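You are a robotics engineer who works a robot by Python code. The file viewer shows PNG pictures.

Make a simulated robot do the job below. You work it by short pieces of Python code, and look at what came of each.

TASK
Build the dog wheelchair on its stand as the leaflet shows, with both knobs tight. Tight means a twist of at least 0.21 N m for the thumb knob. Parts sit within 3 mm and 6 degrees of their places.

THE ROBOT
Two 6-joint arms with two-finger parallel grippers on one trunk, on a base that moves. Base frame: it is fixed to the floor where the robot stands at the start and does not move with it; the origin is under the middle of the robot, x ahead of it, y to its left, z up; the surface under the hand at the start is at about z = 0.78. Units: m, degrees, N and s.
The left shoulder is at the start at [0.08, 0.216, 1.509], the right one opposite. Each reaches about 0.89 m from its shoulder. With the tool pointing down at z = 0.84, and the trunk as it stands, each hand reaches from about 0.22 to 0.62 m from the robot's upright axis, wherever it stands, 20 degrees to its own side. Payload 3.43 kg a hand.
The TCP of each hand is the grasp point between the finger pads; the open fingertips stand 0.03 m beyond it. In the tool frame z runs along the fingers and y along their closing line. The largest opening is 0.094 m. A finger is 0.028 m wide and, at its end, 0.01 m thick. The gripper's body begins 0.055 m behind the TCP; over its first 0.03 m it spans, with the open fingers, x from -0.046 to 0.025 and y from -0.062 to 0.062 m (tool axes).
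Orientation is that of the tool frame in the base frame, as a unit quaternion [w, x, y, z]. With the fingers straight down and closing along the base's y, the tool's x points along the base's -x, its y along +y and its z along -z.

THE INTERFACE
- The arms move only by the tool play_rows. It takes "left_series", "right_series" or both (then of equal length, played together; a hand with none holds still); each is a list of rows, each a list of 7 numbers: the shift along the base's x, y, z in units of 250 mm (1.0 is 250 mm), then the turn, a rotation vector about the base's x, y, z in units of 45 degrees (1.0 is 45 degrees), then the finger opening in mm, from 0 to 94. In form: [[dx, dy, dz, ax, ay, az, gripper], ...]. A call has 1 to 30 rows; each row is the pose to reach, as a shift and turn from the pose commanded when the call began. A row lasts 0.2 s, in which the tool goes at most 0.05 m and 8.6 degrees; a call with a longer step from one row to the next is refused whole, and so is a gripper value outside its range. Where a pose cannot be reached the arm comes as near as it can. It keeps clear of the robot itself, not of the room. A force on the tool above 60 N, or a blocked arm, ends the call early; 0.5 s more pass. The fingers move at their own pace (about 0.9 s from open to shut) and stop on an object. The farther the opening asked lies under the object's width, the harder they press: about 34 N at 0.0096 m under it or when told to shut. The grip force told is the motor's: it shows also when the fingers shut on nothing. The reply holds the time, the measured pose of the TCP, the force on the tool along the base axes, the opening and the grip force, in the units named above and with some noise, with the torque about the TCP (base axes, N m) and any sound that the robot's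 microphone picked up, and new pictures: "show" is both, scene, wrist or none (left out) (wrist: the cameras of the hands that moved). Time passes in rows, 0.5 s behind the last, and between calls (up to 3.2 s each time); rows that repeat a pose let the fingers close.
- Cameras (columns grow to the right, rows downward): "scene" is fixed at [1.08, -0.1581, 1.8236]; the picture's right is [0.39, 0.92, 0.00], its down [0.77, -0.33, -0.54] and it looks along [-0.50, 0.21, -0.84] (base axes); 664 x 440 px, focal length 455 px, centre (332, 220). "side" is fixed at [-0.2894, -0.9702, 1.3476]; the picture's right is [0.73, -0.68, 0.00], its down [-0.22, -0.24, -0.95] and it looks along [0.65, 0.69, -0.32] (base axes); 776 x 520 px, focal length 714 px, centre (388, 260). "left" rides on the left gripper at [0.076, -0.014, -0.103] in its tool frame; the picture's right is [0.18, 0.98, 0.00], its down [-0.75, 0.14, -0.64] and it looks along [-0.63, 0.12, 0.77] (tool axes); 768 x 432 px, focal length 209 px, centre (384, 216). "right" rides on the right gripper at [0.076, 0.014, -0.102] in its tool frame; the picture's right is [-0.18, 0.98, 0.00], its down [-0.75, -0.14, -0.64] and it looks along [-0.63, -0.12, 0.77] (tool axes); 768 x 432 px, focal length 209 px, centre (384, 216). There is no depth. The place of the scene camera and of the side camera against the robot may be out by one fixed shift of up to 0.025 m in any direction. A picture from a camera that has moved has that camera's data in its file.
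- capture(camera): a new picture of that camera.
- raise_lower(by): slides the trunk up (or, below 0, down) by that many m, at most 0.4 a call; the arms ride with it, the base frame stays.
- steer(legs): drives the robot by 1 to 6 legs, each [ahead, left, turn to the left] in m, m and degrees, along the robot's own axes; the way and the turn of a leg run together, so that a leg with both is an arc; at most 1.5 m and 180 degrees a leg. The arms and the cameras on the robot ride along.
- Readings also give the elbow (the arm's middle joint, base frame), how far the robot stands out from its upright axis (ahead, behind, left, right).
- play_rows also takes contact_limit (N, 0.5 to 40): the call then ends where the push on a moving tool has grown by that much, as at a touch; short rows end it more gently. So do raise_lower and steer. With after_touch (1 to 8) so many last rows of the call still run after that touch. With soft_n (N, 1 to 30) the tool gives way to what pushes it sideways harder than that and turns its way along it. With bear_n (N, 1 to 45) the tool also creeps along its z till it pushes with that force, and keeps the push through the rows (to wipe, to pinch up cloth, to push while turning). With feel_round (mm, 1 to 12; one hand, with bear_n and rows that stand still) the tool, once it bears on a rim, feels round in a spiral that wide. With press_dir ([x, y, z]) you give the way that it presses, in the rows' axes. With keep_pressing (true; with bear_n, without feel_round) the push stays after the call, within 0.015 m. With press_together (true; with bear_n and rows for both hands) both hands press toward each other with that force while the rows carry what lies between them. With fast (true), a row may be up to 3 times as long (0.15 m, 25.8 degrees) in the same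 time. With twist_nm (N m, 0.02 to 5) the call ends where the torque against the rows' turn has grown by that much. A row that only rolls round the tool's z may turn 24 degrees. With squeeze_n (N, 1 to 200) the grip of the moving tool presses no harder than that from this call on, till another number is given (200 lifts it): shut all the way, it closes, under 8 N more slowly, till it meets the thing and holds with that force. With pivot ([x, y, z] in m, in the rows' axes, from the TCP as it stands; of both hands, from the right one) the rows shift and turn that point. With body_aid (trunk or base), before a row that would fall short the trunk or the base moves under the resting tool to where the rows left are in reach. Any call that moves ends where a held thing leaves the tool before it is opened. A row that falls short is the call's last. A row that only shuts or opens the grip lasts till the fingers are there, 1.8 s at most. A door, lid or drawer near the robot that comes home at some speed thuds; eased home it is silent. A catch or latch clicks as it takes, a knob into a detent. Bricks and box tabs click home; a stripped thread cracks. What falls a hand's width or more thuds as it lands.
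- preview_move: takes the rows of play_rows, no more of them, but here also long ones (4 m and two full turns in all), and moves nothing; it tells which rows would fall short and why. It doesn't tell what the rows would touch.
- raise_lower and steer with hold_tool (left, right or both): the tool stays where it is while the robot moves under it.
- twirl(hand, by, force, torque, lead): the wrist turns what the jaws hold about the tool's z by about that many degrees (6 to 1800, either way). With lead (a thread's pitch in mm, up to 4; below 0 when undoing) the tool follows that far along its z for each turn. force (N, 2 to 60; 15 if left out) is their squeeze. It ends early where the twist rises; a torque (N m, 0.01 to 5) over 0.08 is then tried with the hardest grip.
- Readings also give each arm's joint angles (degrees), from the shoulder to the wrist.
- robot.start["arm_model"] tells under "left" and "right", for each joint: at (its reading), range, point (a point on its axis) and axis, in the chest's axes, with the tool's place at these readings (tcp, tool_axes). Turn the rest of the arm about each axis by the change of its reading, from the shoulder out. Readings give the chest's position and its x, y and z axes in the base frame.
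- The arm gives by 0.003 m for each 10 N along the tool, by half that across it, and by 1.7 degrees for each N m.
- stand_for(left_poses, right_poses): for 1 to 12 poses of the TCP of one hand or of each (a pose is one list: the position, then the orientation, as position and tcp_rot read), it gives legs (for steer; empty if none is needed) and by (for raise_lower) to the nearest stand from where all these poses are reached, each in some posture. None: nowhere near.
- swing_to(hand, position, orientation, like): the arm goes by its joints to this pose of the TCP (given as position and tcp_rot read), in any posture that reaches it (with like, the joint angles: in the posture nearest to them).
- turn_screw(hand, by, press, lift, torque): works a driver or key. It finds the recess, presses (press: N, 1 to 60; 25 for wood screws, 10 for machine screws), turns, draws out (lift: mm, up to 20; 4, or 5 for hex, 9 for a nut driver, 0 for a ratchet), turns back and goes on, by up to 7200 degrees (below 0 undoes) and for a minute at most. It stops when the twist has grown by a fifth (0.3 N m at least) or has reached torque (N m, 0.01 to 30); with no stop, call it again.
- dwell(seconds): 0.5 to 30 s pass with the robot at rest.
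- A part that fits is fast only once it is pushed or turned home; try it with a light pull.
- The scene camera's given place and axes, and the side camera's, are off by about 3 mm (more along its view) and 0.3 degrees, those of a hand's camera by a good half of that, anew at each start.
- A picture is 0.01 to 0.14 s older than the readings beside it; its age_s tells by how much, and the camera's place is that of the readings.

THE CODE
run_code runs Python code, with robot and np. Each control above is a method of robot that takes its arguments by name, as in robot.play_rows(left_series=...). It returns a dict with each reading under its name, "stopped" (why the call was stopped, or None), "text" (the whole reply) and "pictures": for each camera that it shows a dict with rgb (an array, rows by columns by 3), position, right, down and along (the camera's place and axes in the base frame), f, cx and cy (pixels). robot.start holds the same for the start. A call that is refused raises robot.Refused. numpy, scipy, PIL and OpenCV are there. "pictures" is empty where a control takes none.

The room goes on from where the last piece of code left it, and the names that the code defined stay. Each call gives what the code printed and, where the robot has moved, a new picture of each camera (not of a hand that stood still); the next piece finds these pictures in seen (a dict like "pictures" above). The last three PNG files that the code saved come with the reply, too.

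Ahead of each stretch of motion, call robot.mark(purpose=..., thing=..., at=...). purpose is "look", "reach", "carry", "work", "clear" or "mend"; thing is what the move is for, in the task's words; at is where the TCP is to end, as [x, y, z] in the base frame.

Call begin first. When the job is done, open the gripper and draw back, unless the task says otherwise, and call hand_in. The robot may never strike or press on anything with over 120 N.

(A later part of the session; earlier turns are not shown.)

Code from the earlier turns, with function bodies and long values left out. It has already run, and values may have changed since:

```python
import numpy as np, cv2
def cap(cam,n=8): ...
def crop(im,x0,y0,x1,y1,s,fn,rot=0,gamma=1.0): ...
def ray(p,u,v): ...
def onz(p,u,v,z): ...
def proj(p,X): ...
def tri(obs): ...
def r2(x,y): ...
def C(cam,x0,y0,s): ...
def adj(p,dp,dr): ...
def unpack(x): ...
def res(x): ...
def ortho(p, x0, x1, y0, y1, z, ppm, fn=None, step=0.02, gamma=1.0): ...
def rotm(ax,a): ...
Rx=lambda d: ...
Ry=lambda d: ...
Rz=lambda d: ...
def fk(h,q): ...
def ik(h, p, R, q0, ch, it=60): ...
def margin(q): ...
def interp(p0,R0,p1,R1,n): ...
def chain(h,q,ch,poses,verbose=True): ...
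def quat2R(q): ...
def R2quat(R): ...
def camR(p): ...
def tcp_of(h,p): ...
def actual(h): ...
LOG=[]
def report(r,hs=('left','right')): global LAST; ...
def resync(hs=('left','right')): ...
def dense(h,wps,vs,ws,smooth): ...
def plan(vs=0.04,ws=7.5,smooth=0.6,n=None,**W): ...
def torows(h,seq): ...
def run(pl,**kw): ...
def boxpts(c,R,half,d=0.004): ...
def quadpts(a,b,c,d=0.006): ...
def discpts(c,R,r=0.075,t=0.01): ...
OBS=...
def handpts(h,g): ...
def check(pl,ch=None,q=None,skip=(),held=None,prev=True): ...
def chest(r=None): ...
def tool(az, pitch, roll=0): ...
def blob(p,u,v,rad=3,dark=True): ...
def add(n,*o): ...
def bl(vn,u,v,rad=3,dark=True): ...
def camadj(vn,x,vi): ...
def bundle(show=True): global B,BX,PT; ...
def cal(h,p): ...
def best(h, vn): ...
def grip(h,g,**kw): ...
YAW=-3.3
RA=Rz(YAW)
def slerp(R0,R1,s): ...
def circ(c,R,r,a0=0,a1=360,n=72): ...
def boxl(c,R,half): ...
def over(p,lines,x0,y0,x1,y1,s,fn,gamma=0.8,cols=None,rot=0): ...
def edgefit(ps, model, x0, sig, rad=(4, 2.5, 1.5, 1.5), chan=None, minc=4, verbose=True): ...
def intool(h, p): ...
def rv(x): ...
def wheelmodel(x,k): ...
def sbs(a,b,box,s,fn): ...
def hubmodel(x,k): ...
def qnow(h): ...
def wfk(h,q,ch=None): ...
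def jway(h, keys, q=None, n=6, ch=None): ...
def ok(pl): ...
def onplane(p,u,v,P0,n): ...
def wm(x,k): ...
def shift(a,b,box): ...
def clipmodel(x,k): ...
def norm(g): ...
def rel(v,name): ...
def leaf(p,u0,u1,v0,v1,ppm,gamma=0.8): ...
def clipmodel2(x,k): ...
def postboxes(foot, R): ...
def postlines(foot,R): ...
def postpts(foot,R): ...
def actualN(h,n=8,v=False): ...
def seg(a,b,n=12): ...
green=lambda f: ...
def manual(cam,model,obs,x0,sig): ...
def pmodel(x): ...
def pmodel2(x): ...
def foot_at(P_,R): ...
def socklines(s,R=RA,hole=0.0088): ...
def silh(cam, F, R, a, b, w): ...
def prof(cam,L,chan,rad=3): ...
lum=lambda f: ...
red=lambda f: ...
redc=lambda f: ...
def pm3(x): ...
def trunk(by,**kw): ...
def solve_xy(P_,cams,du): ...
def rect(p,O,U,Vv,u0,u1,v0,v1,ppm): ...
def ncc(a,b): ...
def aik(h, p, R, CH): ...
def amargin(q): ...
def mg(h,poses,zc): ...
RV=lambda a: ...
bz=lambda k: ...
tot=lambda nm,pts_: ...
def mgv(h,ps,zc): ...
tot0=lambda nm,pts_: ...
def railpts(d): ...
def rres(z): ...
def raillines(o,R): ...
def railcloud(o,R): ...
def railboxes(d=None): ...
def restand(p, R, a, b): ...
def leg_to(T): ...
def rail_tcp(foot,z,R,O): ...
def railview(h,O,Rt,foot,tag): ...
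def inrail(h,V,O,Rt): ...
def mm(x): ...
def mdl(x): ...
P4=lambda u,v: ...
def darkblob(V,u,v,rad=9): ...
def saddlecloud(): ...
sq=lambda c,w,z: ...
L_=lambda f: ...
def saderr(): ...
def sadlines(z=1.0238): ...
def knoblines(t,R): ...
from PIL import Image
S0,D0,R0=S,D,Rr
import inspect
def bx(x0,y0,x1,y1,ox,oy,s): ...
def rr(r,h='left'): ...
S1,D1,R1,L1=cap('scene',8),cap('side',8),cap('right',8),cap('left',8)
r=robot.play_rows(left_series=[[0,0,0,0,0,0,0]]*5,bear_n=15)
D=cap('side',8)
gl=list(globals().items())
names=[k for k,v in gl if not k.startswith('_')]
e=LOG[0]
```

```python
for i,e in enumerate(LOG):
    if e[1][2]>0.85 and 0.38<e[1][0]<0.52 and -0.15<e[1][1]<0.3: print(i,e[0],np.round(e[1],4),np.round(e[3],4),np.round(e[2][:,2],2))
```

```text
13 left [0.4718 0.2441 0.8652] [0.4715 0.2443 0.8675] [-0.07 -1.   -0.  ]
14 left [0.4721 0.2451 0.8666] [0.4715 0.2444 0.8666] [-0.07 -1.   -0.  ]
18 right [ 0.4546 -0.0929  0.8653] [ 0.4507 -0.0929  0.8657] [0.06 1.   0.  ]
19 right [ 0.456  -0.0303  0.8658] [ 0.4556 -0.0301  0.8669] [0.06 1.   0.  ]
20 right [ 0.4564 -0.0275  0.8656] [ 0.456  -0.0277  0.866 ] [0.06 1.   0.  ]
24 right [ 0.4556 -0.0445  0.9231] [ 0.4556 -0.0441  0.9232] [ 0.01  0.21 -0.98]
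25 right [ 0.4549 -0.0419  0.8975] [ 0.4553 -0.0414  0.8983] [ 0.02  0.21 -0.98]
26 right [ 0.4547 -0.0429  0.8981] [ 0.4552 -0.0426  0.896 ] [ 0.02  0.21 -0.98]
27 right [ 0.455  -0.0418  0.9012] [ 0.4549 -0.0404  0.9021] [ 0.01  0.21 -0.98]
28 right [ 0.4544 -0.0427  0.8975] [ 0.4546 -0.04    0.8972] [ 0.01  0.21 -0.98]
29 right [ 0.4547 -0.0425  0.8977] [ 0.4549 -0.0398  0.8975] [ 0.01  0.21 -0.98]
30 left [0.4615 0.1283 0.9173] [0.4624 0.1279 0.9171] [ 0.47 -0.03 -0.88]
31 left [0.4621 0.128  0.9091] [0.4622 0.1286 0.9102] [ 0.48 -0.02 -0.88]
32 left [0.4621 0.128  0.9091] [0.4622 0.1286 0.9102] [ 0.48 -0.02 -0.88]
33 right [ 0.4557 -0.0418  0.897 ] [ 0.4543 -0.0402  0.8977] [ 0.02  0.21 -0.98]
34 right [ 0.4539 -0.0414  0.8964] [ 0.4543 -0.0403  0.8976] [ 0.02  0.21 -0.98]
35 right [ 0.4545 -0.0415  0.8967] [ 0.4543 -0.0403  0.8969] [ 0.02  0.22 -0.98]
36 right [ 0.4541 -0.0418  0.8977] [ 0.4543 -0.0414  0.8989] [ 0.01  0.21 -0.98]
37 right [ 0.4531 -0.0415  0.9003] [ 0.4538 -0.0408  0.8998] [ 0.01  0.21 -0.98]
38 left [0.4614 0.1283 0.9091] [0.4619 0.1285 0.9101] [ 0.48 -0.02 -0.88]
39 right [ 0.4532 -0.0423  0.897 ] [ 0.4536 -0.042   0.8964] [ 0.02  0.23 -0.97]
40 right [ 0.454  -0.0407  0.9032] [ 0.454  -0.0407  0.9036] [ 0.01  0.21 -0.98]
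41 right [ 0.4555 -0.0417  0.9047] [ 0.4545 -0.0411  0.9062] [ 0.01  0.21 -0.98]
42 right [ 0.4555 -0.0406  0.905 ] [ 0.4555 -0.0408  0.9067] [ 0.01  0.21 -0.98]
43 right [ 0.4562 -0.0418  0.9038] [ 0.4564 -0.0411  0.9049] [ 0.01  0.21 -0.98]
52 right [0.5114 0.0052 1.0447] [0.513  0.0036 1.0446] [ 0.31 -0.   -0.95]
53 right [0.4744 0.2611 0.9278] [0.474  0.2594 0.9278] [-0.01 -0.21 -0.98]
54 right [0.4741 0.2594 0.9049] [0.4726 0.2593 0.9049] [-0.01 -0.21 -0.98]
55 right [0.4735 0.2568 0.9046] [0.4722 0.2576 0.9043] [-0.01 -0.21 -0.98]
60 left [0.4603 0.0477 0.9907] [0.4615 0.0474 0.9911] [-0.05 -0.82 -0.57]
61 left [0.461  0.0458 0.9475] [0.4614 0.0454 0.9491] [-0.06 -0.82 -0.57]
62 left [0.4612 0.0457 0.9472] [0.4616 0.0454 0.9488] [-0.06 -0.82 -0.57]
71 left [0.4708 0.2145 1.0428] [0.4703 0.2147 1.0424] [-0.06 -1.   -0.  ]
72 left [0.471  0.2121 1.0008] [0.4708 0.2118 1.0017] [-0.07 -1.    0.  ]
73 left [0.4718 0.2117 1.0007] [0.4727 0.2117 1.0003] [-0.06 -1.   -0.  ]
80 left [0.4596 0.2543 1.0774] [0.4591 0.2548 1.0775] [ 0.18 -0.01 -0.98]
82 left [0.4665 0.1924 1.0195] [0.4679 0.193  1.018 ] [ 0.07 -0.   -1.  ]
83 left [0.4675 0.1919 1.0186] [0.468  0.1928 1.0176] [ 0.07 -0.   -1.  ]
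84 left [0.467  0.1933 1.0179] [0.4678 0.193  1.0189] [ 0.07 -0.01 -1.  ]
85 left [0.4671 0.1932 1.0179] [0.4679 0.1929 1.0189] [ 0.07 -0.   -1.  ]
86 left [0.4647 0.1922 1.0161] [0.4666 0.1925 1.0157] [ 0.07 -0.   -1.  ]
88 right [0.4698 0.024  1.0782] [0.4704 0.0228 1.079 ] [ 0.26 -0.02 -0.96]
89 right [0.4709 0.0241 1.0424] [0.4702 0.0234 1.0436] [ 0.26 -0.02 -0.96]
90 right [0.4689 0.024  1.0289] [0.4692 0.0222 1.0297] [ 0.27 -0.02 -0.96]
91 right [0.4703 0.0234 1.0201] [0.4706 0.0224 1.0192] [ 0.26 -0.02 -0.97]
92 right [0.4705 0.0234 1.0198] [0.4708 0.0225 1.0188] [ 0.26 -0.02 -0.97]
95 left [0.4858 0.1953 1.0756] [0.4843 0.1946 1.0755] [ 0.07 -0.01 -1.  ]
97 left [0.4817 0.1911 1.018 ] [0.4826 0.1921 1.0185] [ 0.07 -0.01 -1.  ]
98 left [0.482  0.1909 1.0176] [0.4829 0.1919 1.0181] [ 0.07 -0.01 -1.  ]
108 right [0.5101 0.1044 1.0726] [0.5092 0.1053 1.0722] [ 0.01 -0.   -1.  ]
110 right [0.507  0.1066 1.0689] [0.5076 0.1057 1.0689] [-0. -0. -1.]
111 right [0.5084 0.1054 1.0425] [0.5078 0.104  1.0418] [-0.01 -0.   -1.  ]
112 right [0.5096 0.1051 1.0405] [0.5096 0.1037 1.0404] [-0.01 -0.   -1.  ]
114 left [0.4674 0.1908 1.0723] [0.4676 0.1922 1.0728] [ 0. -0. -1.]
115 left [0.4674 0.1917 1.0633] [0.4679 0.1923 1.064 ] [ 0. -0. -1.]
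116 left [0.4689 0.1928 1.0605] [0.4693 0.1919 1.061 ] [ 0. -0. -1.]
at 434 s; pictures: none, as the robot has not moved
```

```python
D=cap('side',16); Rr=cap('right',16); S=cap('scene',16)
def multi(ims,box,s,fn,gamma=0.7):
    x0,y0,x1,y1=box
    W_=int((x1-x0)*s);H_=int((y1-y0)*s)
    out=Image.new('RGB',(W_*len(ims),H_))
    for i,p in enumerate(ims):
        a=(np.clip(p['rgb'].astype(float)/255,0,1)**gamma*255).astype('uint8')
        out.paste(Image.fromarray(a[y0:y1,x0:x1]).resize((W_,H_),Image.BICUBIC),(i*W_,0))
    out.save(fn)
multi([D0,D1,D],(260,240,286,266),20,'a.png')
multi([R0,R1,Rr],(606,45,656,92),10.5,'b.png')
multi([D0,D1,D],(300,186,350,232),10.5,'c.png')
for nm,p in (('D0',D0),('D1',D1),('now',D)):
    a=p['rgb'].astype(float)
    print(nm,[np.round(a[245:252,c,1]).astype(int).tolist() for c in (265,266,277,278)])
```

```text
D0 [[171, 169, 102, 2, 11, 36, 17], [181, 205, 125, 11, 24, 24, 21], [102, 89, 9, 49, 24, 24, 26], [109, 162, 140, 22, 4, 10, 4]]
D1 [[148, 147, 126, 17, 18, 18, 18], [120, 133, 116, 13, 28, 30, 22], [127, 121, 92, 65, 15, 20, 17], [118, 163, 158, 34, 0, 5, 2]]
now [[159, 159, 130, 6, 21, 18, 19], [161, 163, 137, 30, 28, 31, 24], [118, 104, 82, 26, 16, 22, 21], [102, 169, 159, 40, 3, 12, 6]]
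at 434 s; pictures: a.png, b.png, c.png
```

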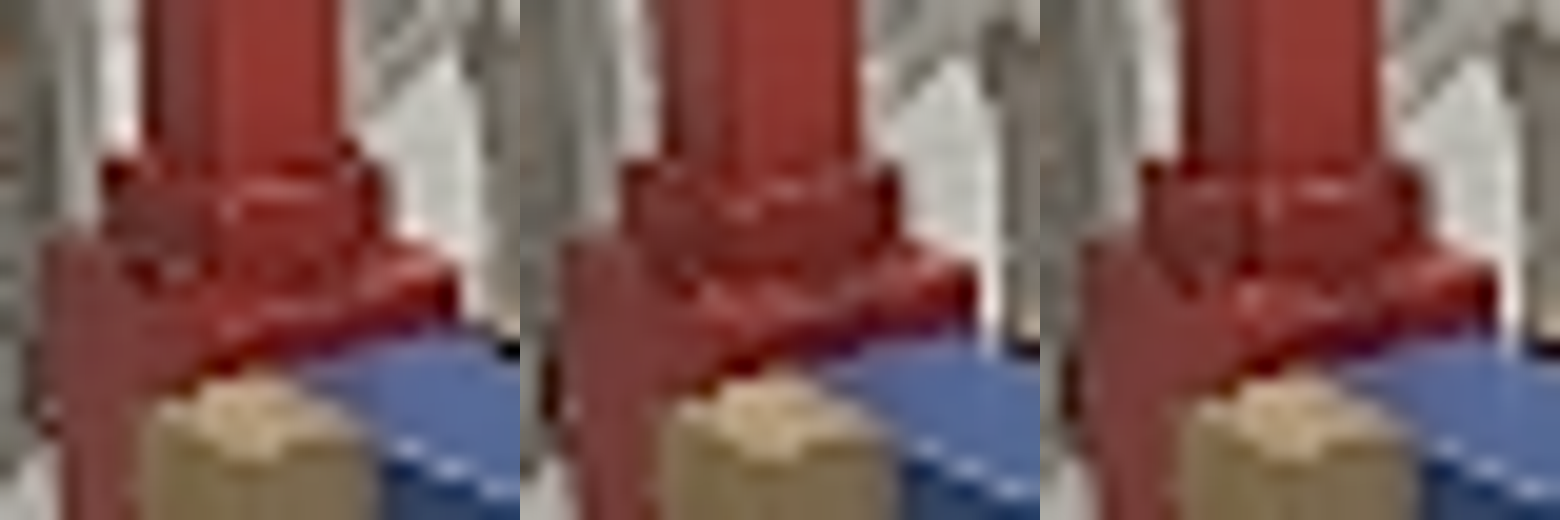

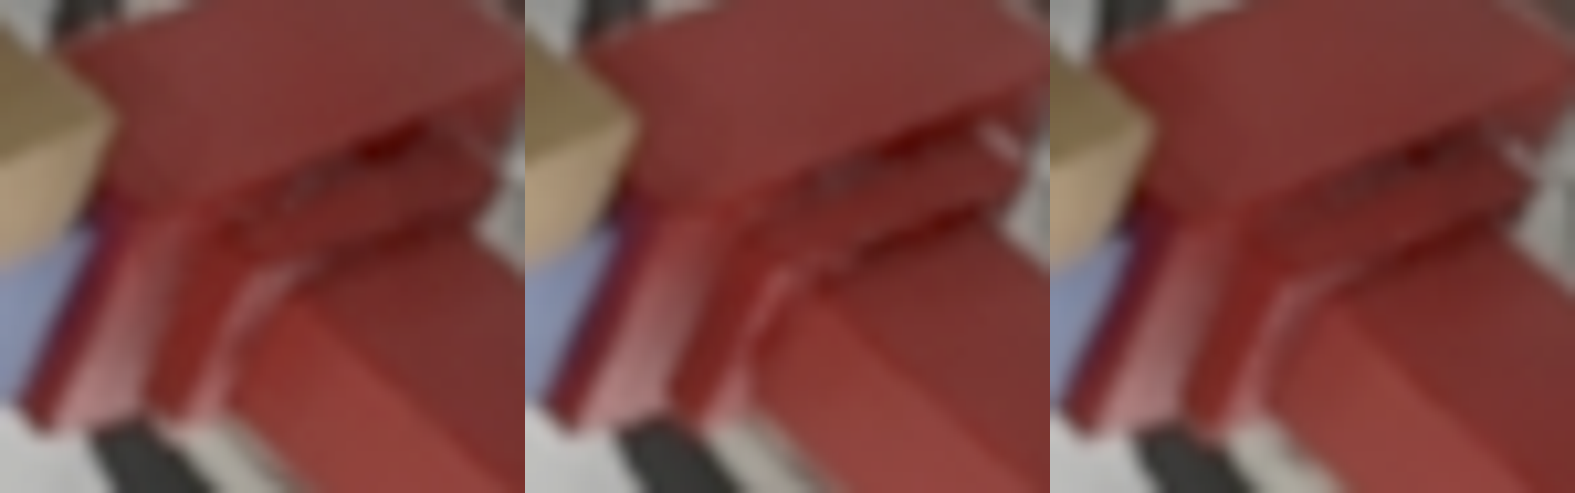

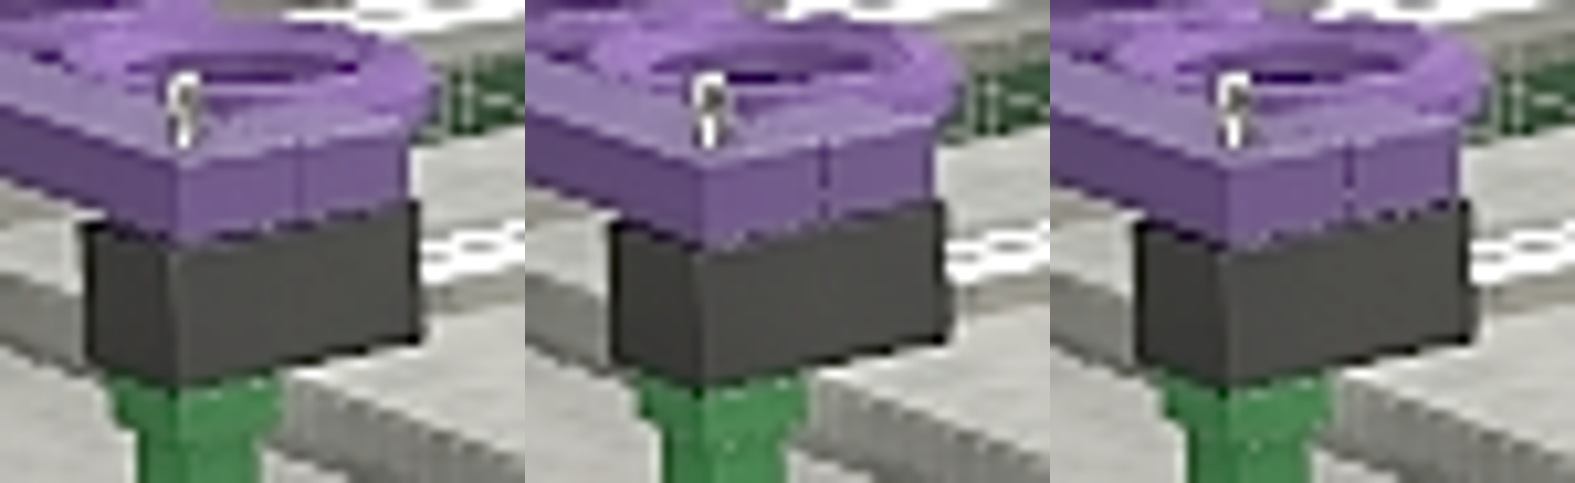

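```python
r=robot.dwell(seconds=0.5); rr(r)
fz=r['left_mean force'][2]
up_=max(fz,0)*0.0004+0.0055
print(up_)
robot.mark(purpose='mend',thing='red post',at=[0.468,0.1928,1.0598])
n=int(np.ceil(up_/0.0015))
zs=list(np.linspace(0,up_,n+1)[1:])+[up_]*2
r=robot.play_rows(left_series=[[0,0,z/0.25,0,0,0,0] for z in zs])
LAST=r; rr(r); print(actual('left'))
D2=cap('side',8)
multi([D0,D,D2],(260,240,286,266),20,'a.png')
multi([D0,D,D2],(300,186,350,232),10.5,'c.png')
```

```text
stopped: None | t 434.6 | heard None | pos [0.4697, 0.193, 1.0549] F [0.4, 0.9, 14.7] [-0.03, 1.73, 15.02] T [0.13, 0.07, -0.03] w 0.028 32.8 q [-27.4, 26.1, 0.0, 81.8, 1.1, -108.1, -42.2]
0.011508000000000001
stopped: None | t 436.7 | heard None | pos [0.4687, 0.1929, 1.06] F [0.6, -0.8, -2.7] [0.07, 0.23, -2.46] T [0.01, -0.02, -0.04] w 0.028 32.7 q [-27.5, 26.0, 0.0, 82.8, 1.1, -109.0, -42.1]
(array([0.4686, 0.1931, 1.0586]), array([[-0.007 ,  0.9998, -0.0167],
       [ 0.9999,  0.0069, -0.0092],
       [-0.0091, -0.0167, -0.9998]]))
at 437 s; pictures: scene, left, side, a.png, c.png
```

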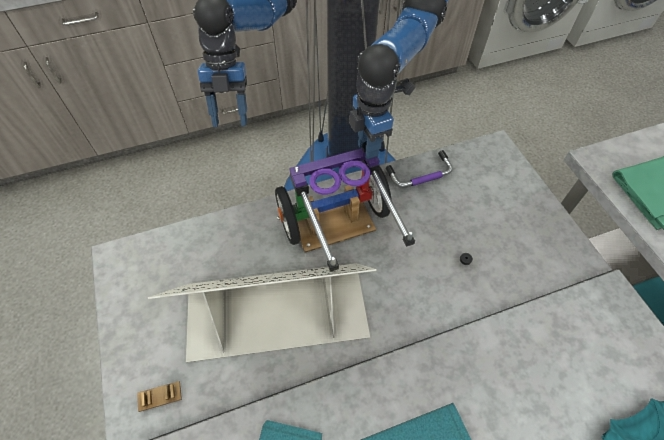

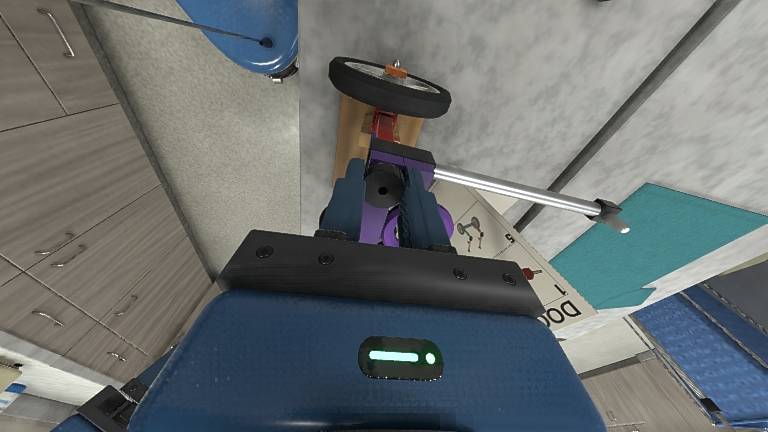

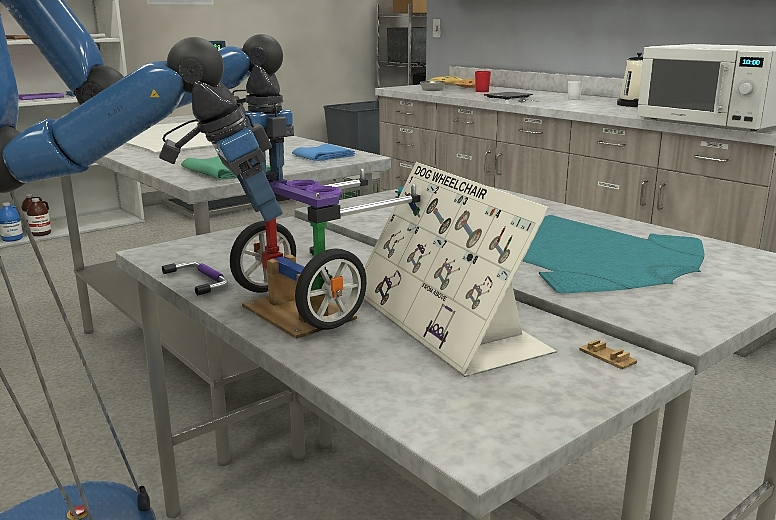

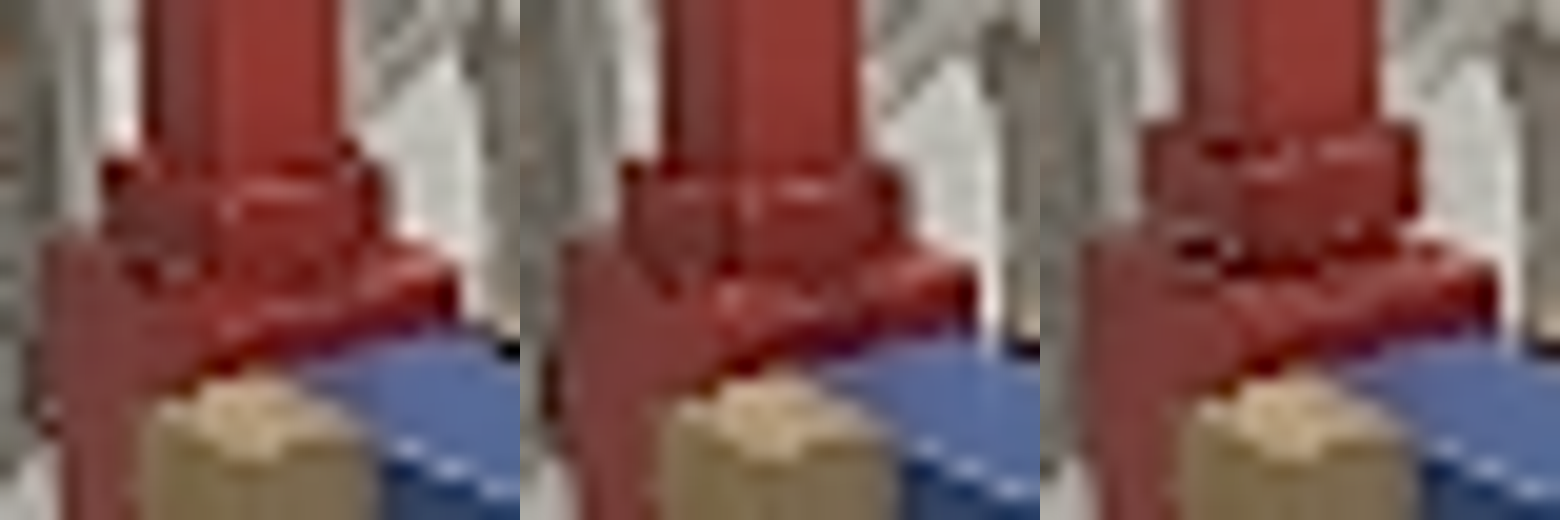

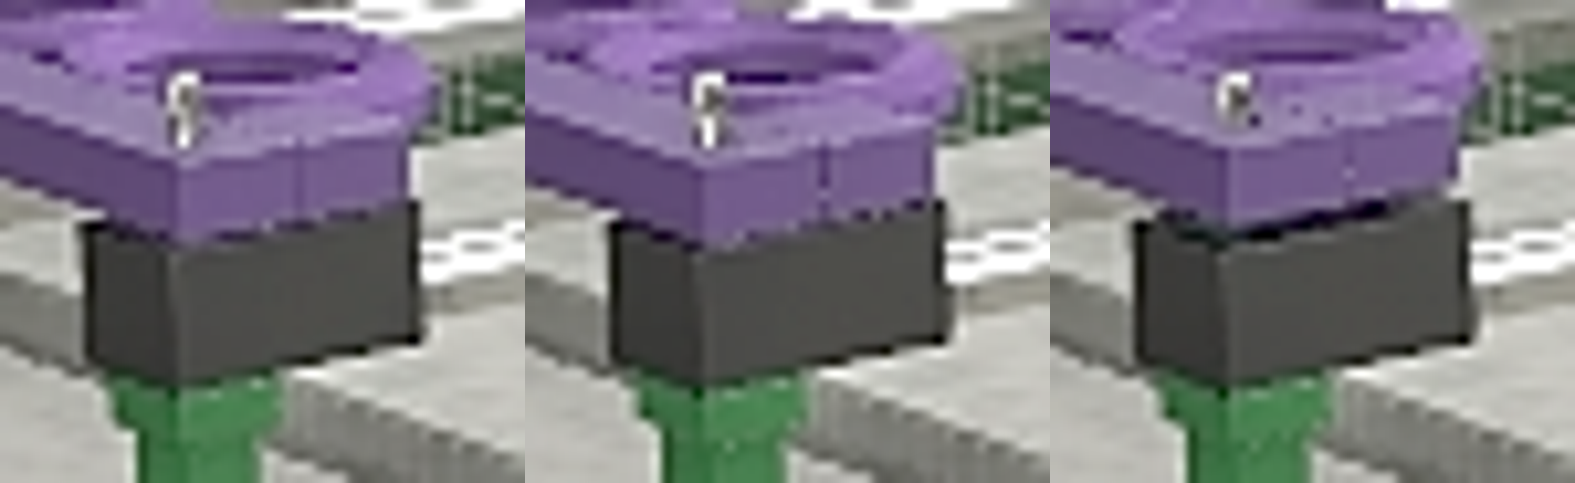

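```python
robot.mark(purpose='mend',thing='red post',at=[0.468,0.1928,1.0555])
zs=[-0.001*i for i in range(1,9)]+[-0.008]*2
r=robot.play_rows(left_series=[[0,0,z/0.25,0,0,0,0] for z in zs])
LAST=r; rr(r); print(actual('left'))
D3=cap('side',8)
multi([D0,D,D3],(260,240,286,266),20,'a.png')
```

```text
stopped: None | t 438.8 | heard None | pos [0.4695, 0.1932, 1.0556] F [-0.1, 0.6, 6.7] [-0.48, 0.37, 7.07] T [0.08, 0.07, -0.01] w 0.028 32.6 q [-27.4, 26.0, 0.0, 82.0, 1.2, -108.2, -42.2]
(array([0.4691, 0.1933, 1.0541]), array([[-0.0064,  0.9998, -0.0177],
       [ 0.9999,  0.0063, -0.0102],
       [-0.0101, -0.0177, -0.9998]]))
at 439 s; pictures: scene, left, side, a.png
```

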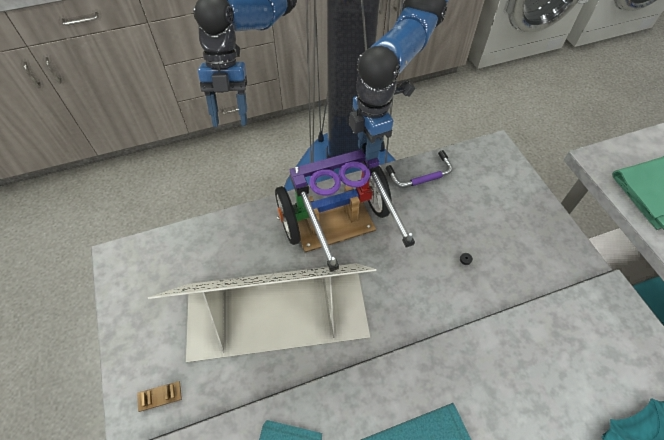

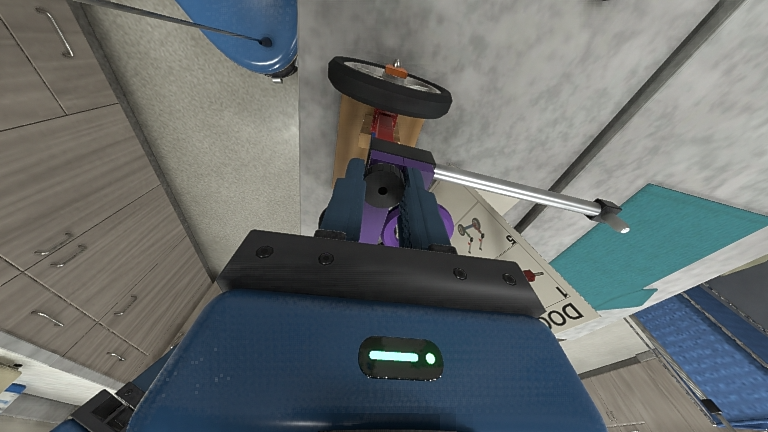

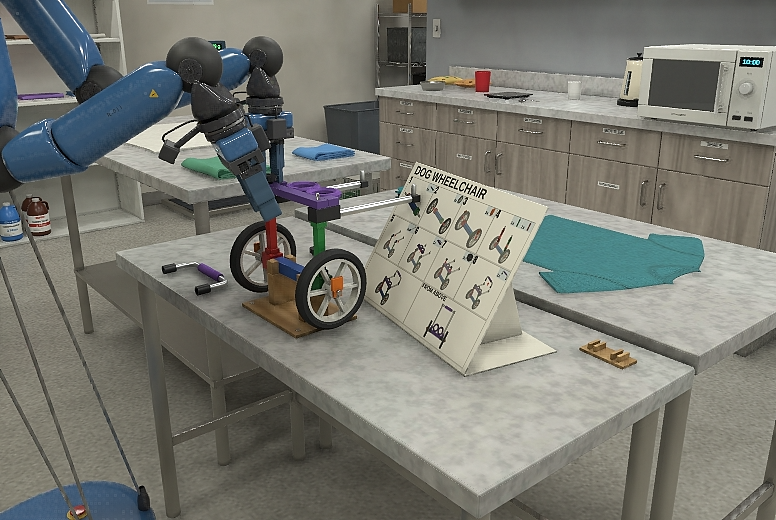

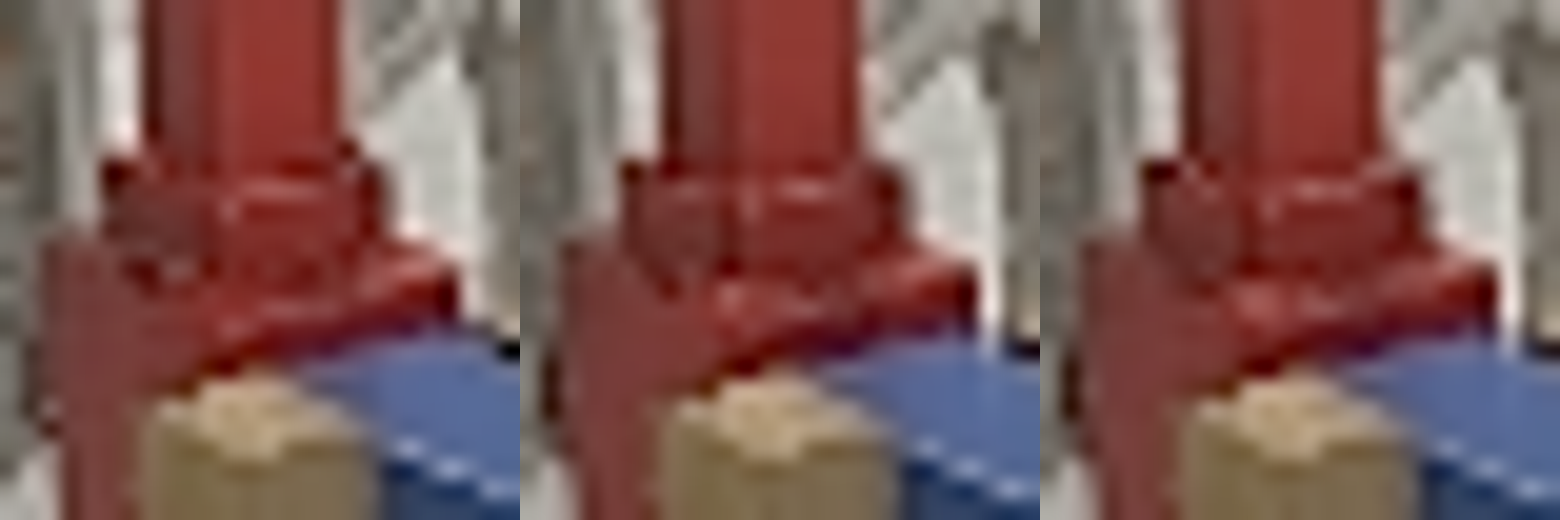

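```python
r=robot.play_rows(left_series=[[0,0,0,0,0,0,0]]*6,bear_n=27)
LAST=r; rr(r); print(actual('left'))
D3=cap('side',8)
multi([D0,D3],(220,160,380,340),5,'a.png',gamma=0.9)
```

```text
stopped: None | t 440.2 | heard None | pos [0.4698, 0.193, 1.0552] F [0.1, 3.4, 27.7] [0.0, 1.96, 23.45] T [0.13, 0.0, -0.01] w 0.028 32.5 q [-27.4, 26.1, 0.0, 81.6, 1.0, -107.5, -42.2]
(array([0.4685, 0.1923, 1.0562]), array([[-0.0079,  0.9999, -0.0087],
       [ 0.9998,  0.0077, -0.0156],
       [-0.0156, -0.0088, -0.9998]]))
at 440 s; pictures: scene, side, a.png
```

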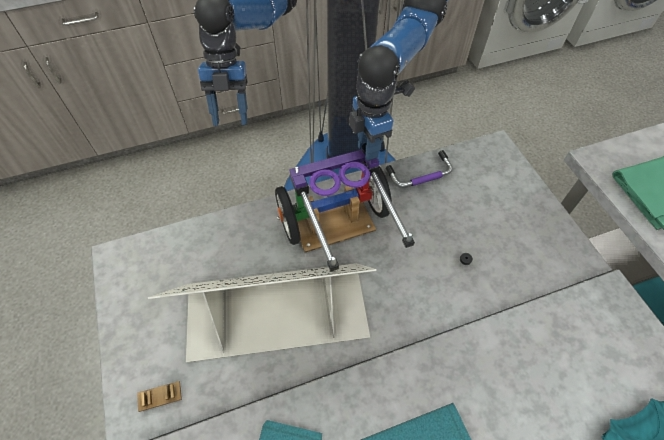

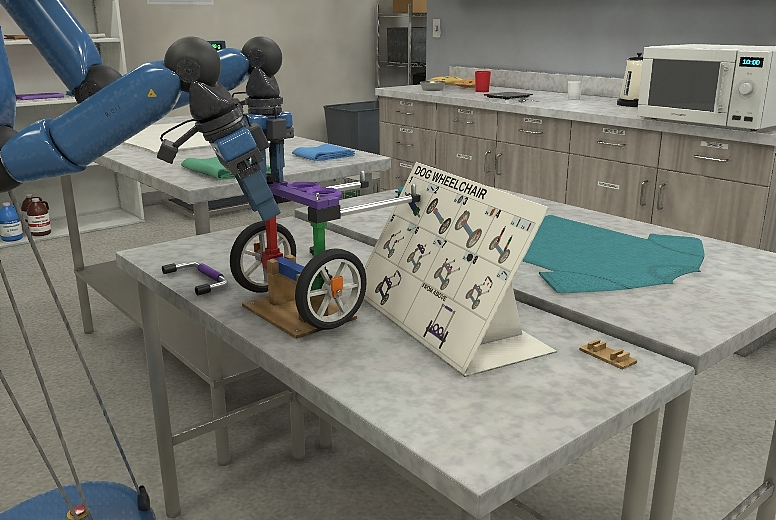

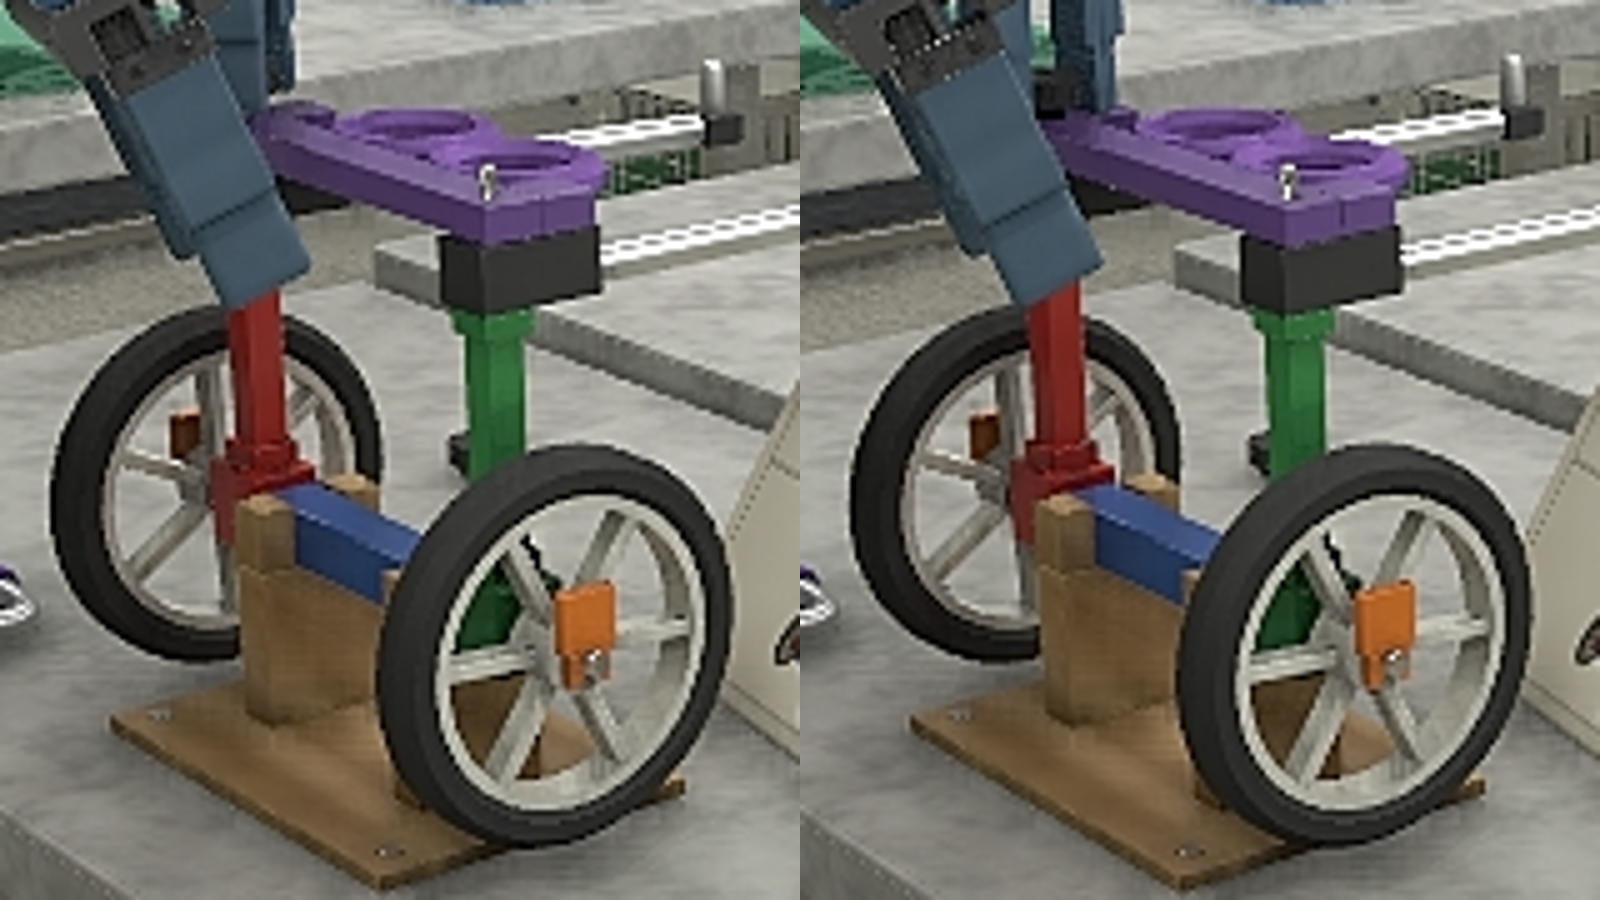

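```python
robot.mark(purpose='work',thing='thumb knob',at=[0.4685,0.193,1.0555])
r=robot.play_rows(left_series=[[0,0,0,0,0,0,0]]*3,bear_n=4)
rr(r)
rows=[[0,0,0,0,0,-0.3*i/45,0] for i in range(1,25)]
r=robot.play_rows(left_series=rows,twist_nm=0.24)
LAST=r; rr(r); print(actual('left'))
```

```text
stopped: None | t 441.0 | heard None | pos [0.4714, 0.1905, 1.0558] F [0.5, 0.3, 2.1] [0.26, 0.45, 11.08] T [-0.05, -0.16, -0.06] w 0.028 32.6 q [-27.4, 25.8, 0.0, 82.3, 1.0, -108.0, -42.2]
stopped: None | t 448.5 | heard None | pos [0.4711, 0.1923, 1.0558] F [1.2, -0.8, 4.7] None T [-0.1, -0.13, 0.14] w 0.028 32.6 q [-27.2, 25.9, 0.0, 82.1, 1.3, -108.1, -49.2]
(array([0.4697, 0.1934, 1.0547]), array([[ 0.113 ,  0.9935, -0.016 ],
       [ 0.9935, -0.1132, -0.0127],
       [-0.0144, -0.0145, -0.9998]]))
at 448 s; pictures: scene, left, side
```

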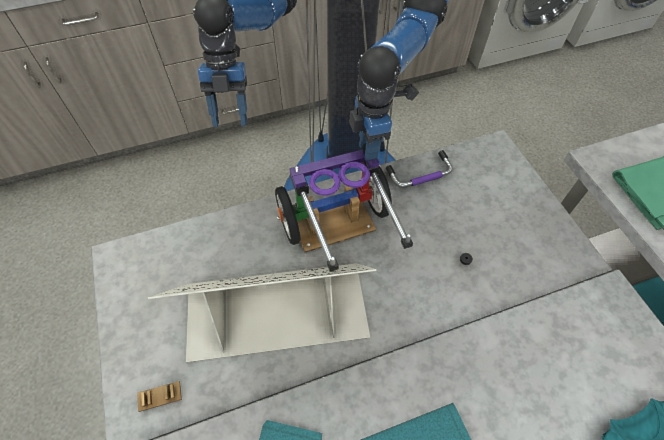

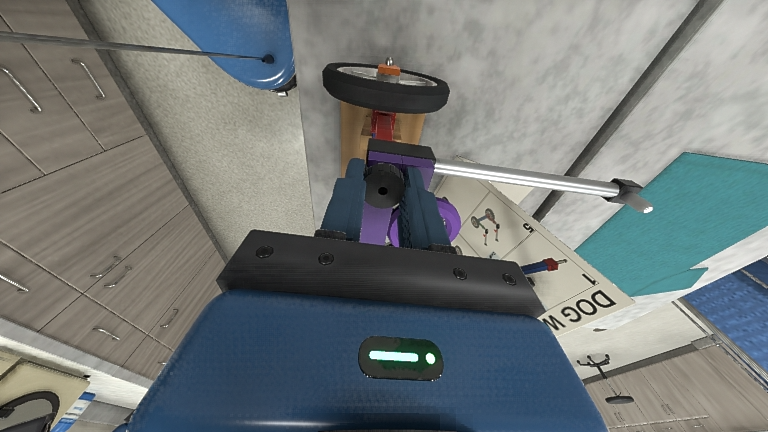

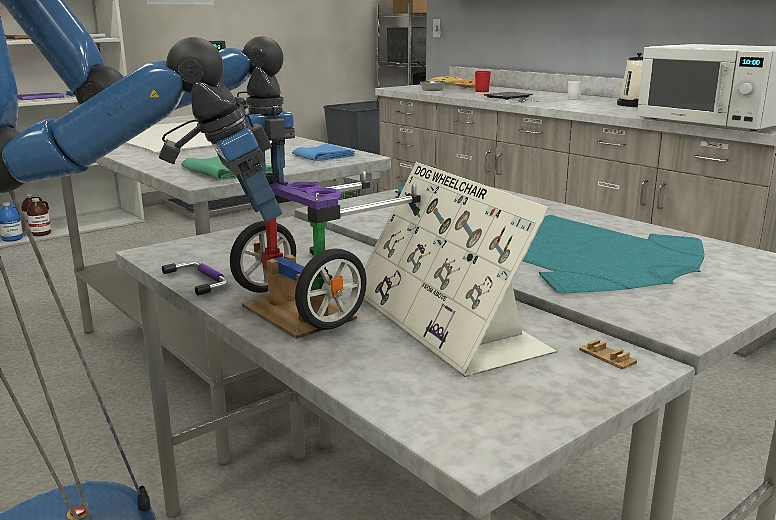

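```python
rows=[[0,0,0,0,0,-1.2*i/45,0] for i in range(1,26)]
r=robot.play_rows(left_series=rows,twist_nm=0.15)
LAST=r; rr(r); print(actual('left'))
```

```text
stopped: None | t 453.7 | heard None | pos [0.4708, 0.192, 1.0558] F [0.6, -0.4, 5.6] None T [-0.07, -0.15, 0.24] w 0.028 32.9 q [-27.4, 26.3, 0.0, 81.6, 1.0, -108.4, -78.9]
(array([0.4701, 0.1947, 1.0557]), array([[ 0.5925,  0.8054, -0.0184],
       [ 0.8055, -0.5926, -0.003 ],
       [-0.0133, -0.0131, -0.9998]]))
at 454 s; pictures: scene, left, side
```

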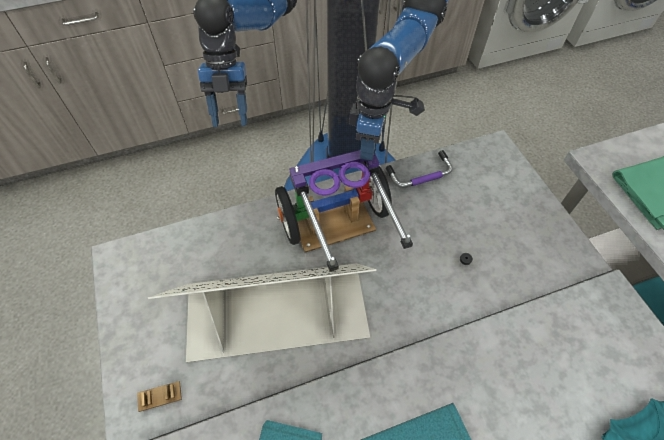

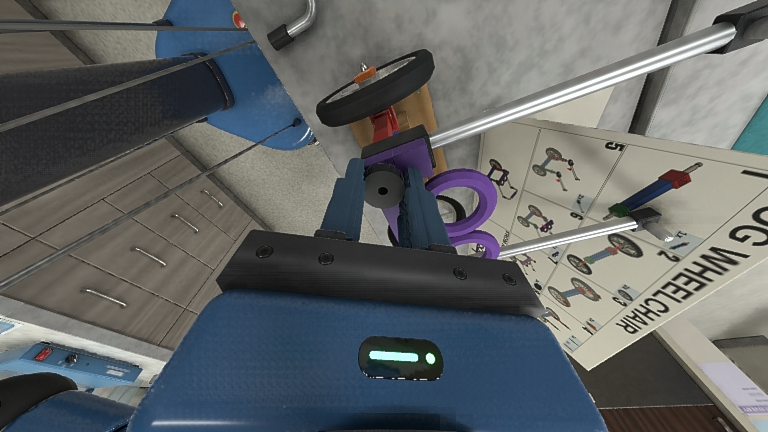

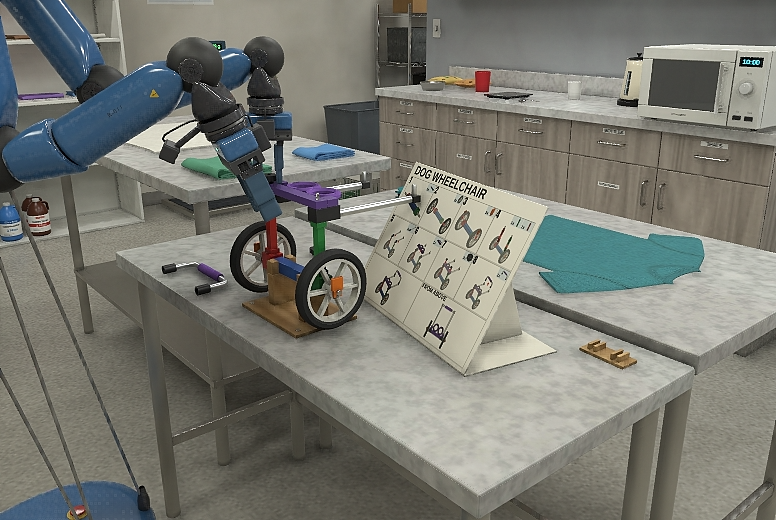

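```python
rows=[[0,0,0,0,0,-2.0*i/45,0] for i in range(1,12)]
r=robot.play_rows(left_series=rows,twist_nm=0.13)
LAST=r; rr(r); print(actual('left'))
r2_=robot.dwell(seconds=0.5); rr(r2_)
```

```text
stopped: None | t 456.5 | heard None | pos [0.4709, 0.1922, 1.0557] F [1.4, 0.5, 5.4] None T [-0.13, -0.18, 0.3] w 0.028 33.2 q [-27.5, 26.4, 0.0, 81.4, 0.6, -108.5, -100.7]
(array([0.4697, 0.1946, 1.0545]), array([[ 0.849 ,  0.5281, -0.0161],
       [ 0.5282, -0.8491,  0.0045],
       [-0.0113, -0.0123, -0.9999]]))
stopped: None | t 457.0 | heard None | pos [0.4709, 0.1922, 1.0557] F [0.4, 0.5, 3.8] [0.83, 0.04, 4.76] T [-0.12, -0.15, 0.2] w 0.028 33.1 q [-27.5, 26.4, 0.0, 81.4, 0.6, -108.5, -101.0]
at 457 s; pictures: scene, left, side
```

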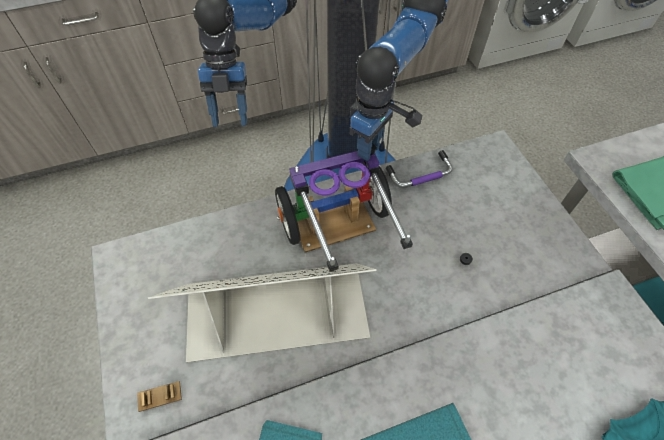

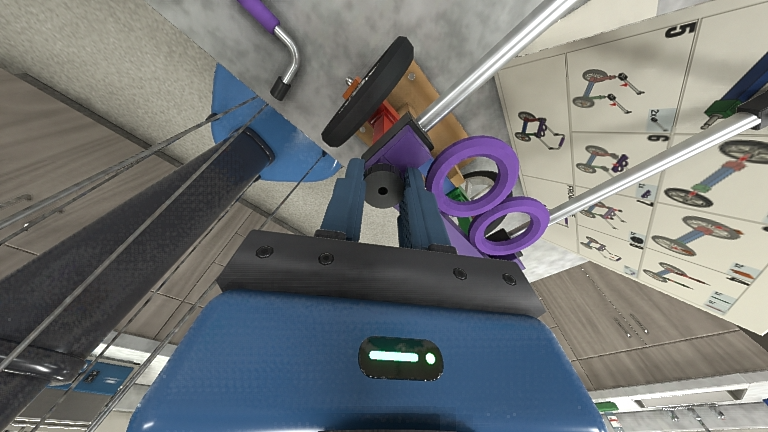

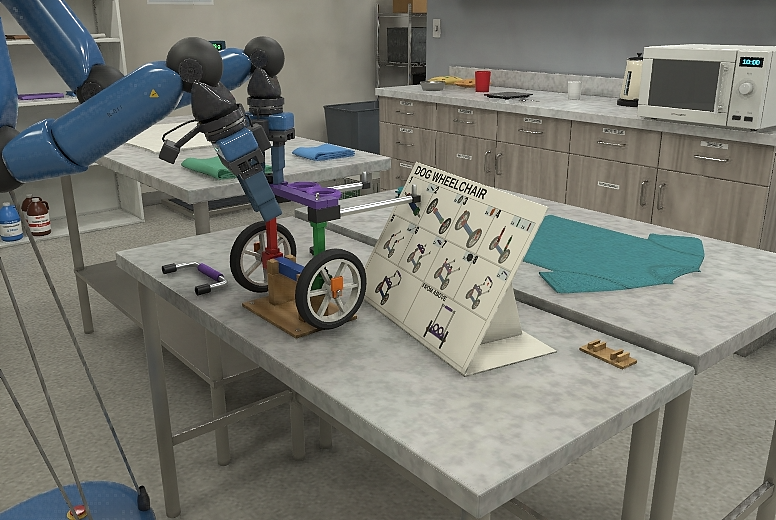

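```python
print(list(OBS.keys()))
for k in OBS:
    q_=(OBS[k]-np.array([0.4692,0.1931,0]))@RA
    print(k,np.round(q_.min(0),4),np.round(q_.max(0),4))
print(postboxes() if callable(postboxes) else postboxes)
w_=(OBS['wheels']-np.array([0.4692,0.1931,0]))@RA if 'wheels' in OBS else None
if w_ is not None:
    m_=w_[w_[:,1]>0]; print('left wheel',m_.min(0),m_.max(0))
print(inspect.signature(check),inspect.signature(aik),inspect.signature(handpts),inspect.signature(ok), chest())
hp=handpts('right',30.) if len(inspect.signature(handpts).parameters)>1 else handpts(30.)
print(type(hp), np.shape(hp) if not isinstance(hp,(dict,tuple)) else [np.shape(x) for x in (hp.values() if isinstance(hp,dict) else hp)])
```

```text
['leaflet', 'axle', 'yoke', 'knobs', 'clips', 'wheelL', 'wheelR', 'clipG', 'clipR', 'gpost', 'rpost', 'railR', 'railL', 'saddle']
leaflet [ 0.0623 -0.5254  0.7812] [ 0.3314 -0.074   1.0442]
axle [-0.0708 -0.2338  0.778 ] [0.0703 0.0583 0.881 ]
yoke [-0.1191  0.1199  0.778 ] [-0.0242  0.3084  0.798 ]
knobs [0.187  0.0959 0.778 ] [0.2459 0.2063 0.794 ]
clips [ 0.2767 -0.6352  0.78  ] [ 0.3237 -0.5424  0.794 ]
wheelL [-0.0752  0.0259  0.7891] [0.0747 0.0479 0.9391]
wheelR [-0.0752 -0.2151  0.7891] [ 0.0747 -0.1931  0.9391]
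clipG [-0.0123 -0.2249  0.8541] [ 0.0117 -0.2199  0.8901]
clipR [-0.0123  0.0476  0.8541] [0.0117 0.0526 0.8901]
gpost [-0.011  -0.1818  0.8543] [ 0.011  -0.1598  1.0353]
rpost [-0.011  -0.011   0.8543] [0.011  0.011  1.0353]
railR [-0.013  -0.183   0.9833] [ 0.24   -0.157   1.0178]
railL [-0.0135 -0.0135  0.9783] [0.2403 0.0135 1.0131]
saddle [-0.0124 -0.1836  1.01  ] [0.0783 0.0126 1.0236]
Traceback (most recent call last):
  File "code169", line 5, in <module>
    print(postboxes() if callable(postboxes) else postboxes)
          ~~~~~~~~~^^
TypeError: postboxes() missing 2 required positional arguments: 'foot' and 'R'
at 457 s; pictures: none, as the robot has not moved
```

```python
for b in postboxes(np.zeros(3),np.eye(3)): print(b)
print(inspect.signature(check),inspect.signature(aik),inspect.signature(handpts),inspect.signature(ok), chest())
hp=handpts('right',30.) if len(inspect.signature(handpts).parameters)>1 else handpts(30.)
print(type(hp), np.shape(hp) if not isinstance(hp,(dict,tuple)) else [np.shape(x) for x in (hp.values() if isinstance(hp,dict) else hp)])
import dis
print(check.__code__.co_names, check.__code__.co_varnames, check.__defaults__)
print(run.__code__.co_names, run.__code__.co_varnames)
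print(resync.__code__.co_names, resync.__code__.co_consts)
PC=np.array([0.4692,0.1931,0.957])
for pit in (5,15,25,35):
    Rq=tool(YAW,pit); pq=PC-0.018*Rq[:,2]
    print(pit,np.round(pq,4),aik('right',pq,Rq,chest()))
```

```text
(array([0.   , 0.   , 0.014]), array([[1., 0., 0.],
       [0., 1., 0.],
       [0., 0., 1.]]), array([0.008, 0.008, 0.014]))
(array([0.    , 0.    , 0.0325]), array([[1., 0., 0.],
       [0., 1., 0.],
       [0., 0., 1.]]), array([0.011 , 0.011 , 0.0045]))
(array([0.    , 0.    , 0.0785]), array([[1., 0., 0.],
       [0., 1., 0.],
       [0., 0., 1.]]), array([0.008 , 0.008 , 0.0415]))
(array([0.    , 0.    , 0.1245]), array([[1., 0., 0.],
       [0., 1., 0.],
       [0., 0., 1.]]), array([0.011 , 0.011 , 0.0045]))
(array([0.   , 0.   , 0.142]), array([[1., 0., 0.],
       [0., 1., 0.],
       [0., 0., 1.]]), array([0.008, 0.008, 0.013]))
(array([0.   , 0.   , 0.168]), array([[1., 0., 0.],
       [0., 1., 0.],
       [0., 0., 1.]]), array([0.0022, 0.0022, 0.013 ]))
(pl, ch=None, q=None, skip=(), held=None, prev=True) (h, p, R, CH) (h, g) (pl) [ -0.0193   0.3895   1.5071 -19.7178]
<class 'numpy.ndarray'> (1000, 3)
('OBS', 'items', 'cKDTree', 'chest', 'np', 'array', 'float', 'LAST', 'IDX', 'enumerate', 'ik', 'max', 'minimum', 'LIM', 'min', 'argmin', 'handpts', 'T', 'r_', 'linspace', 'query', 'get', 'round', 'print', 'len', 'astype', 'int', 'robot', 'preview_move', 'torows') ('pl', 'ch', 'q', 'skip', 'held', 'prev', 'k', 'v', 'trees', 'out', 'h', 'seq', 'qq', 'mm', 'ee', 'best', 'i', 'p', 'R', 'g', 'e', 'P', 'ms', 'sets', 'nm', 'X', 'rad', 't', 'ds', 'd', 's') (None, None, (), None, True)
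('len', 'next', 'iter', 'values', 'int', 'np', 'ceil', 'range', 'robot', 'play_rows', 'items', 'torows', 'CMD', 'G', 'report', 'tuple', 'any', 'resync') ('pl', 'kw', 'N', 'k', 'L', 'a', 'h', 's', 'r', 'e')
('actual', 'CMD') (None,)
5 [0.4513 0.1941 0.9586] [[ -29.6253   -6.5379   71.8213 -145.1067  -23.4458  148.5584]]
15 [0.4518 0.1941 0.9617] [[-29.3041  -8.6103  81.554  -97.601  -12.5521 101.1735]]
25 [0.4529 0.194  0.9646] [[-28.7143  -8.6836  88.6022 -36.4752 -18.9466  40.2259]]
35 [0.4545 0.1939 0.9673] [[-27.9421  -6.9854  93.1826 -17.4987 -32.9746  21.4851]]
at 457 s; pictures: none, as the robot has not moved
```

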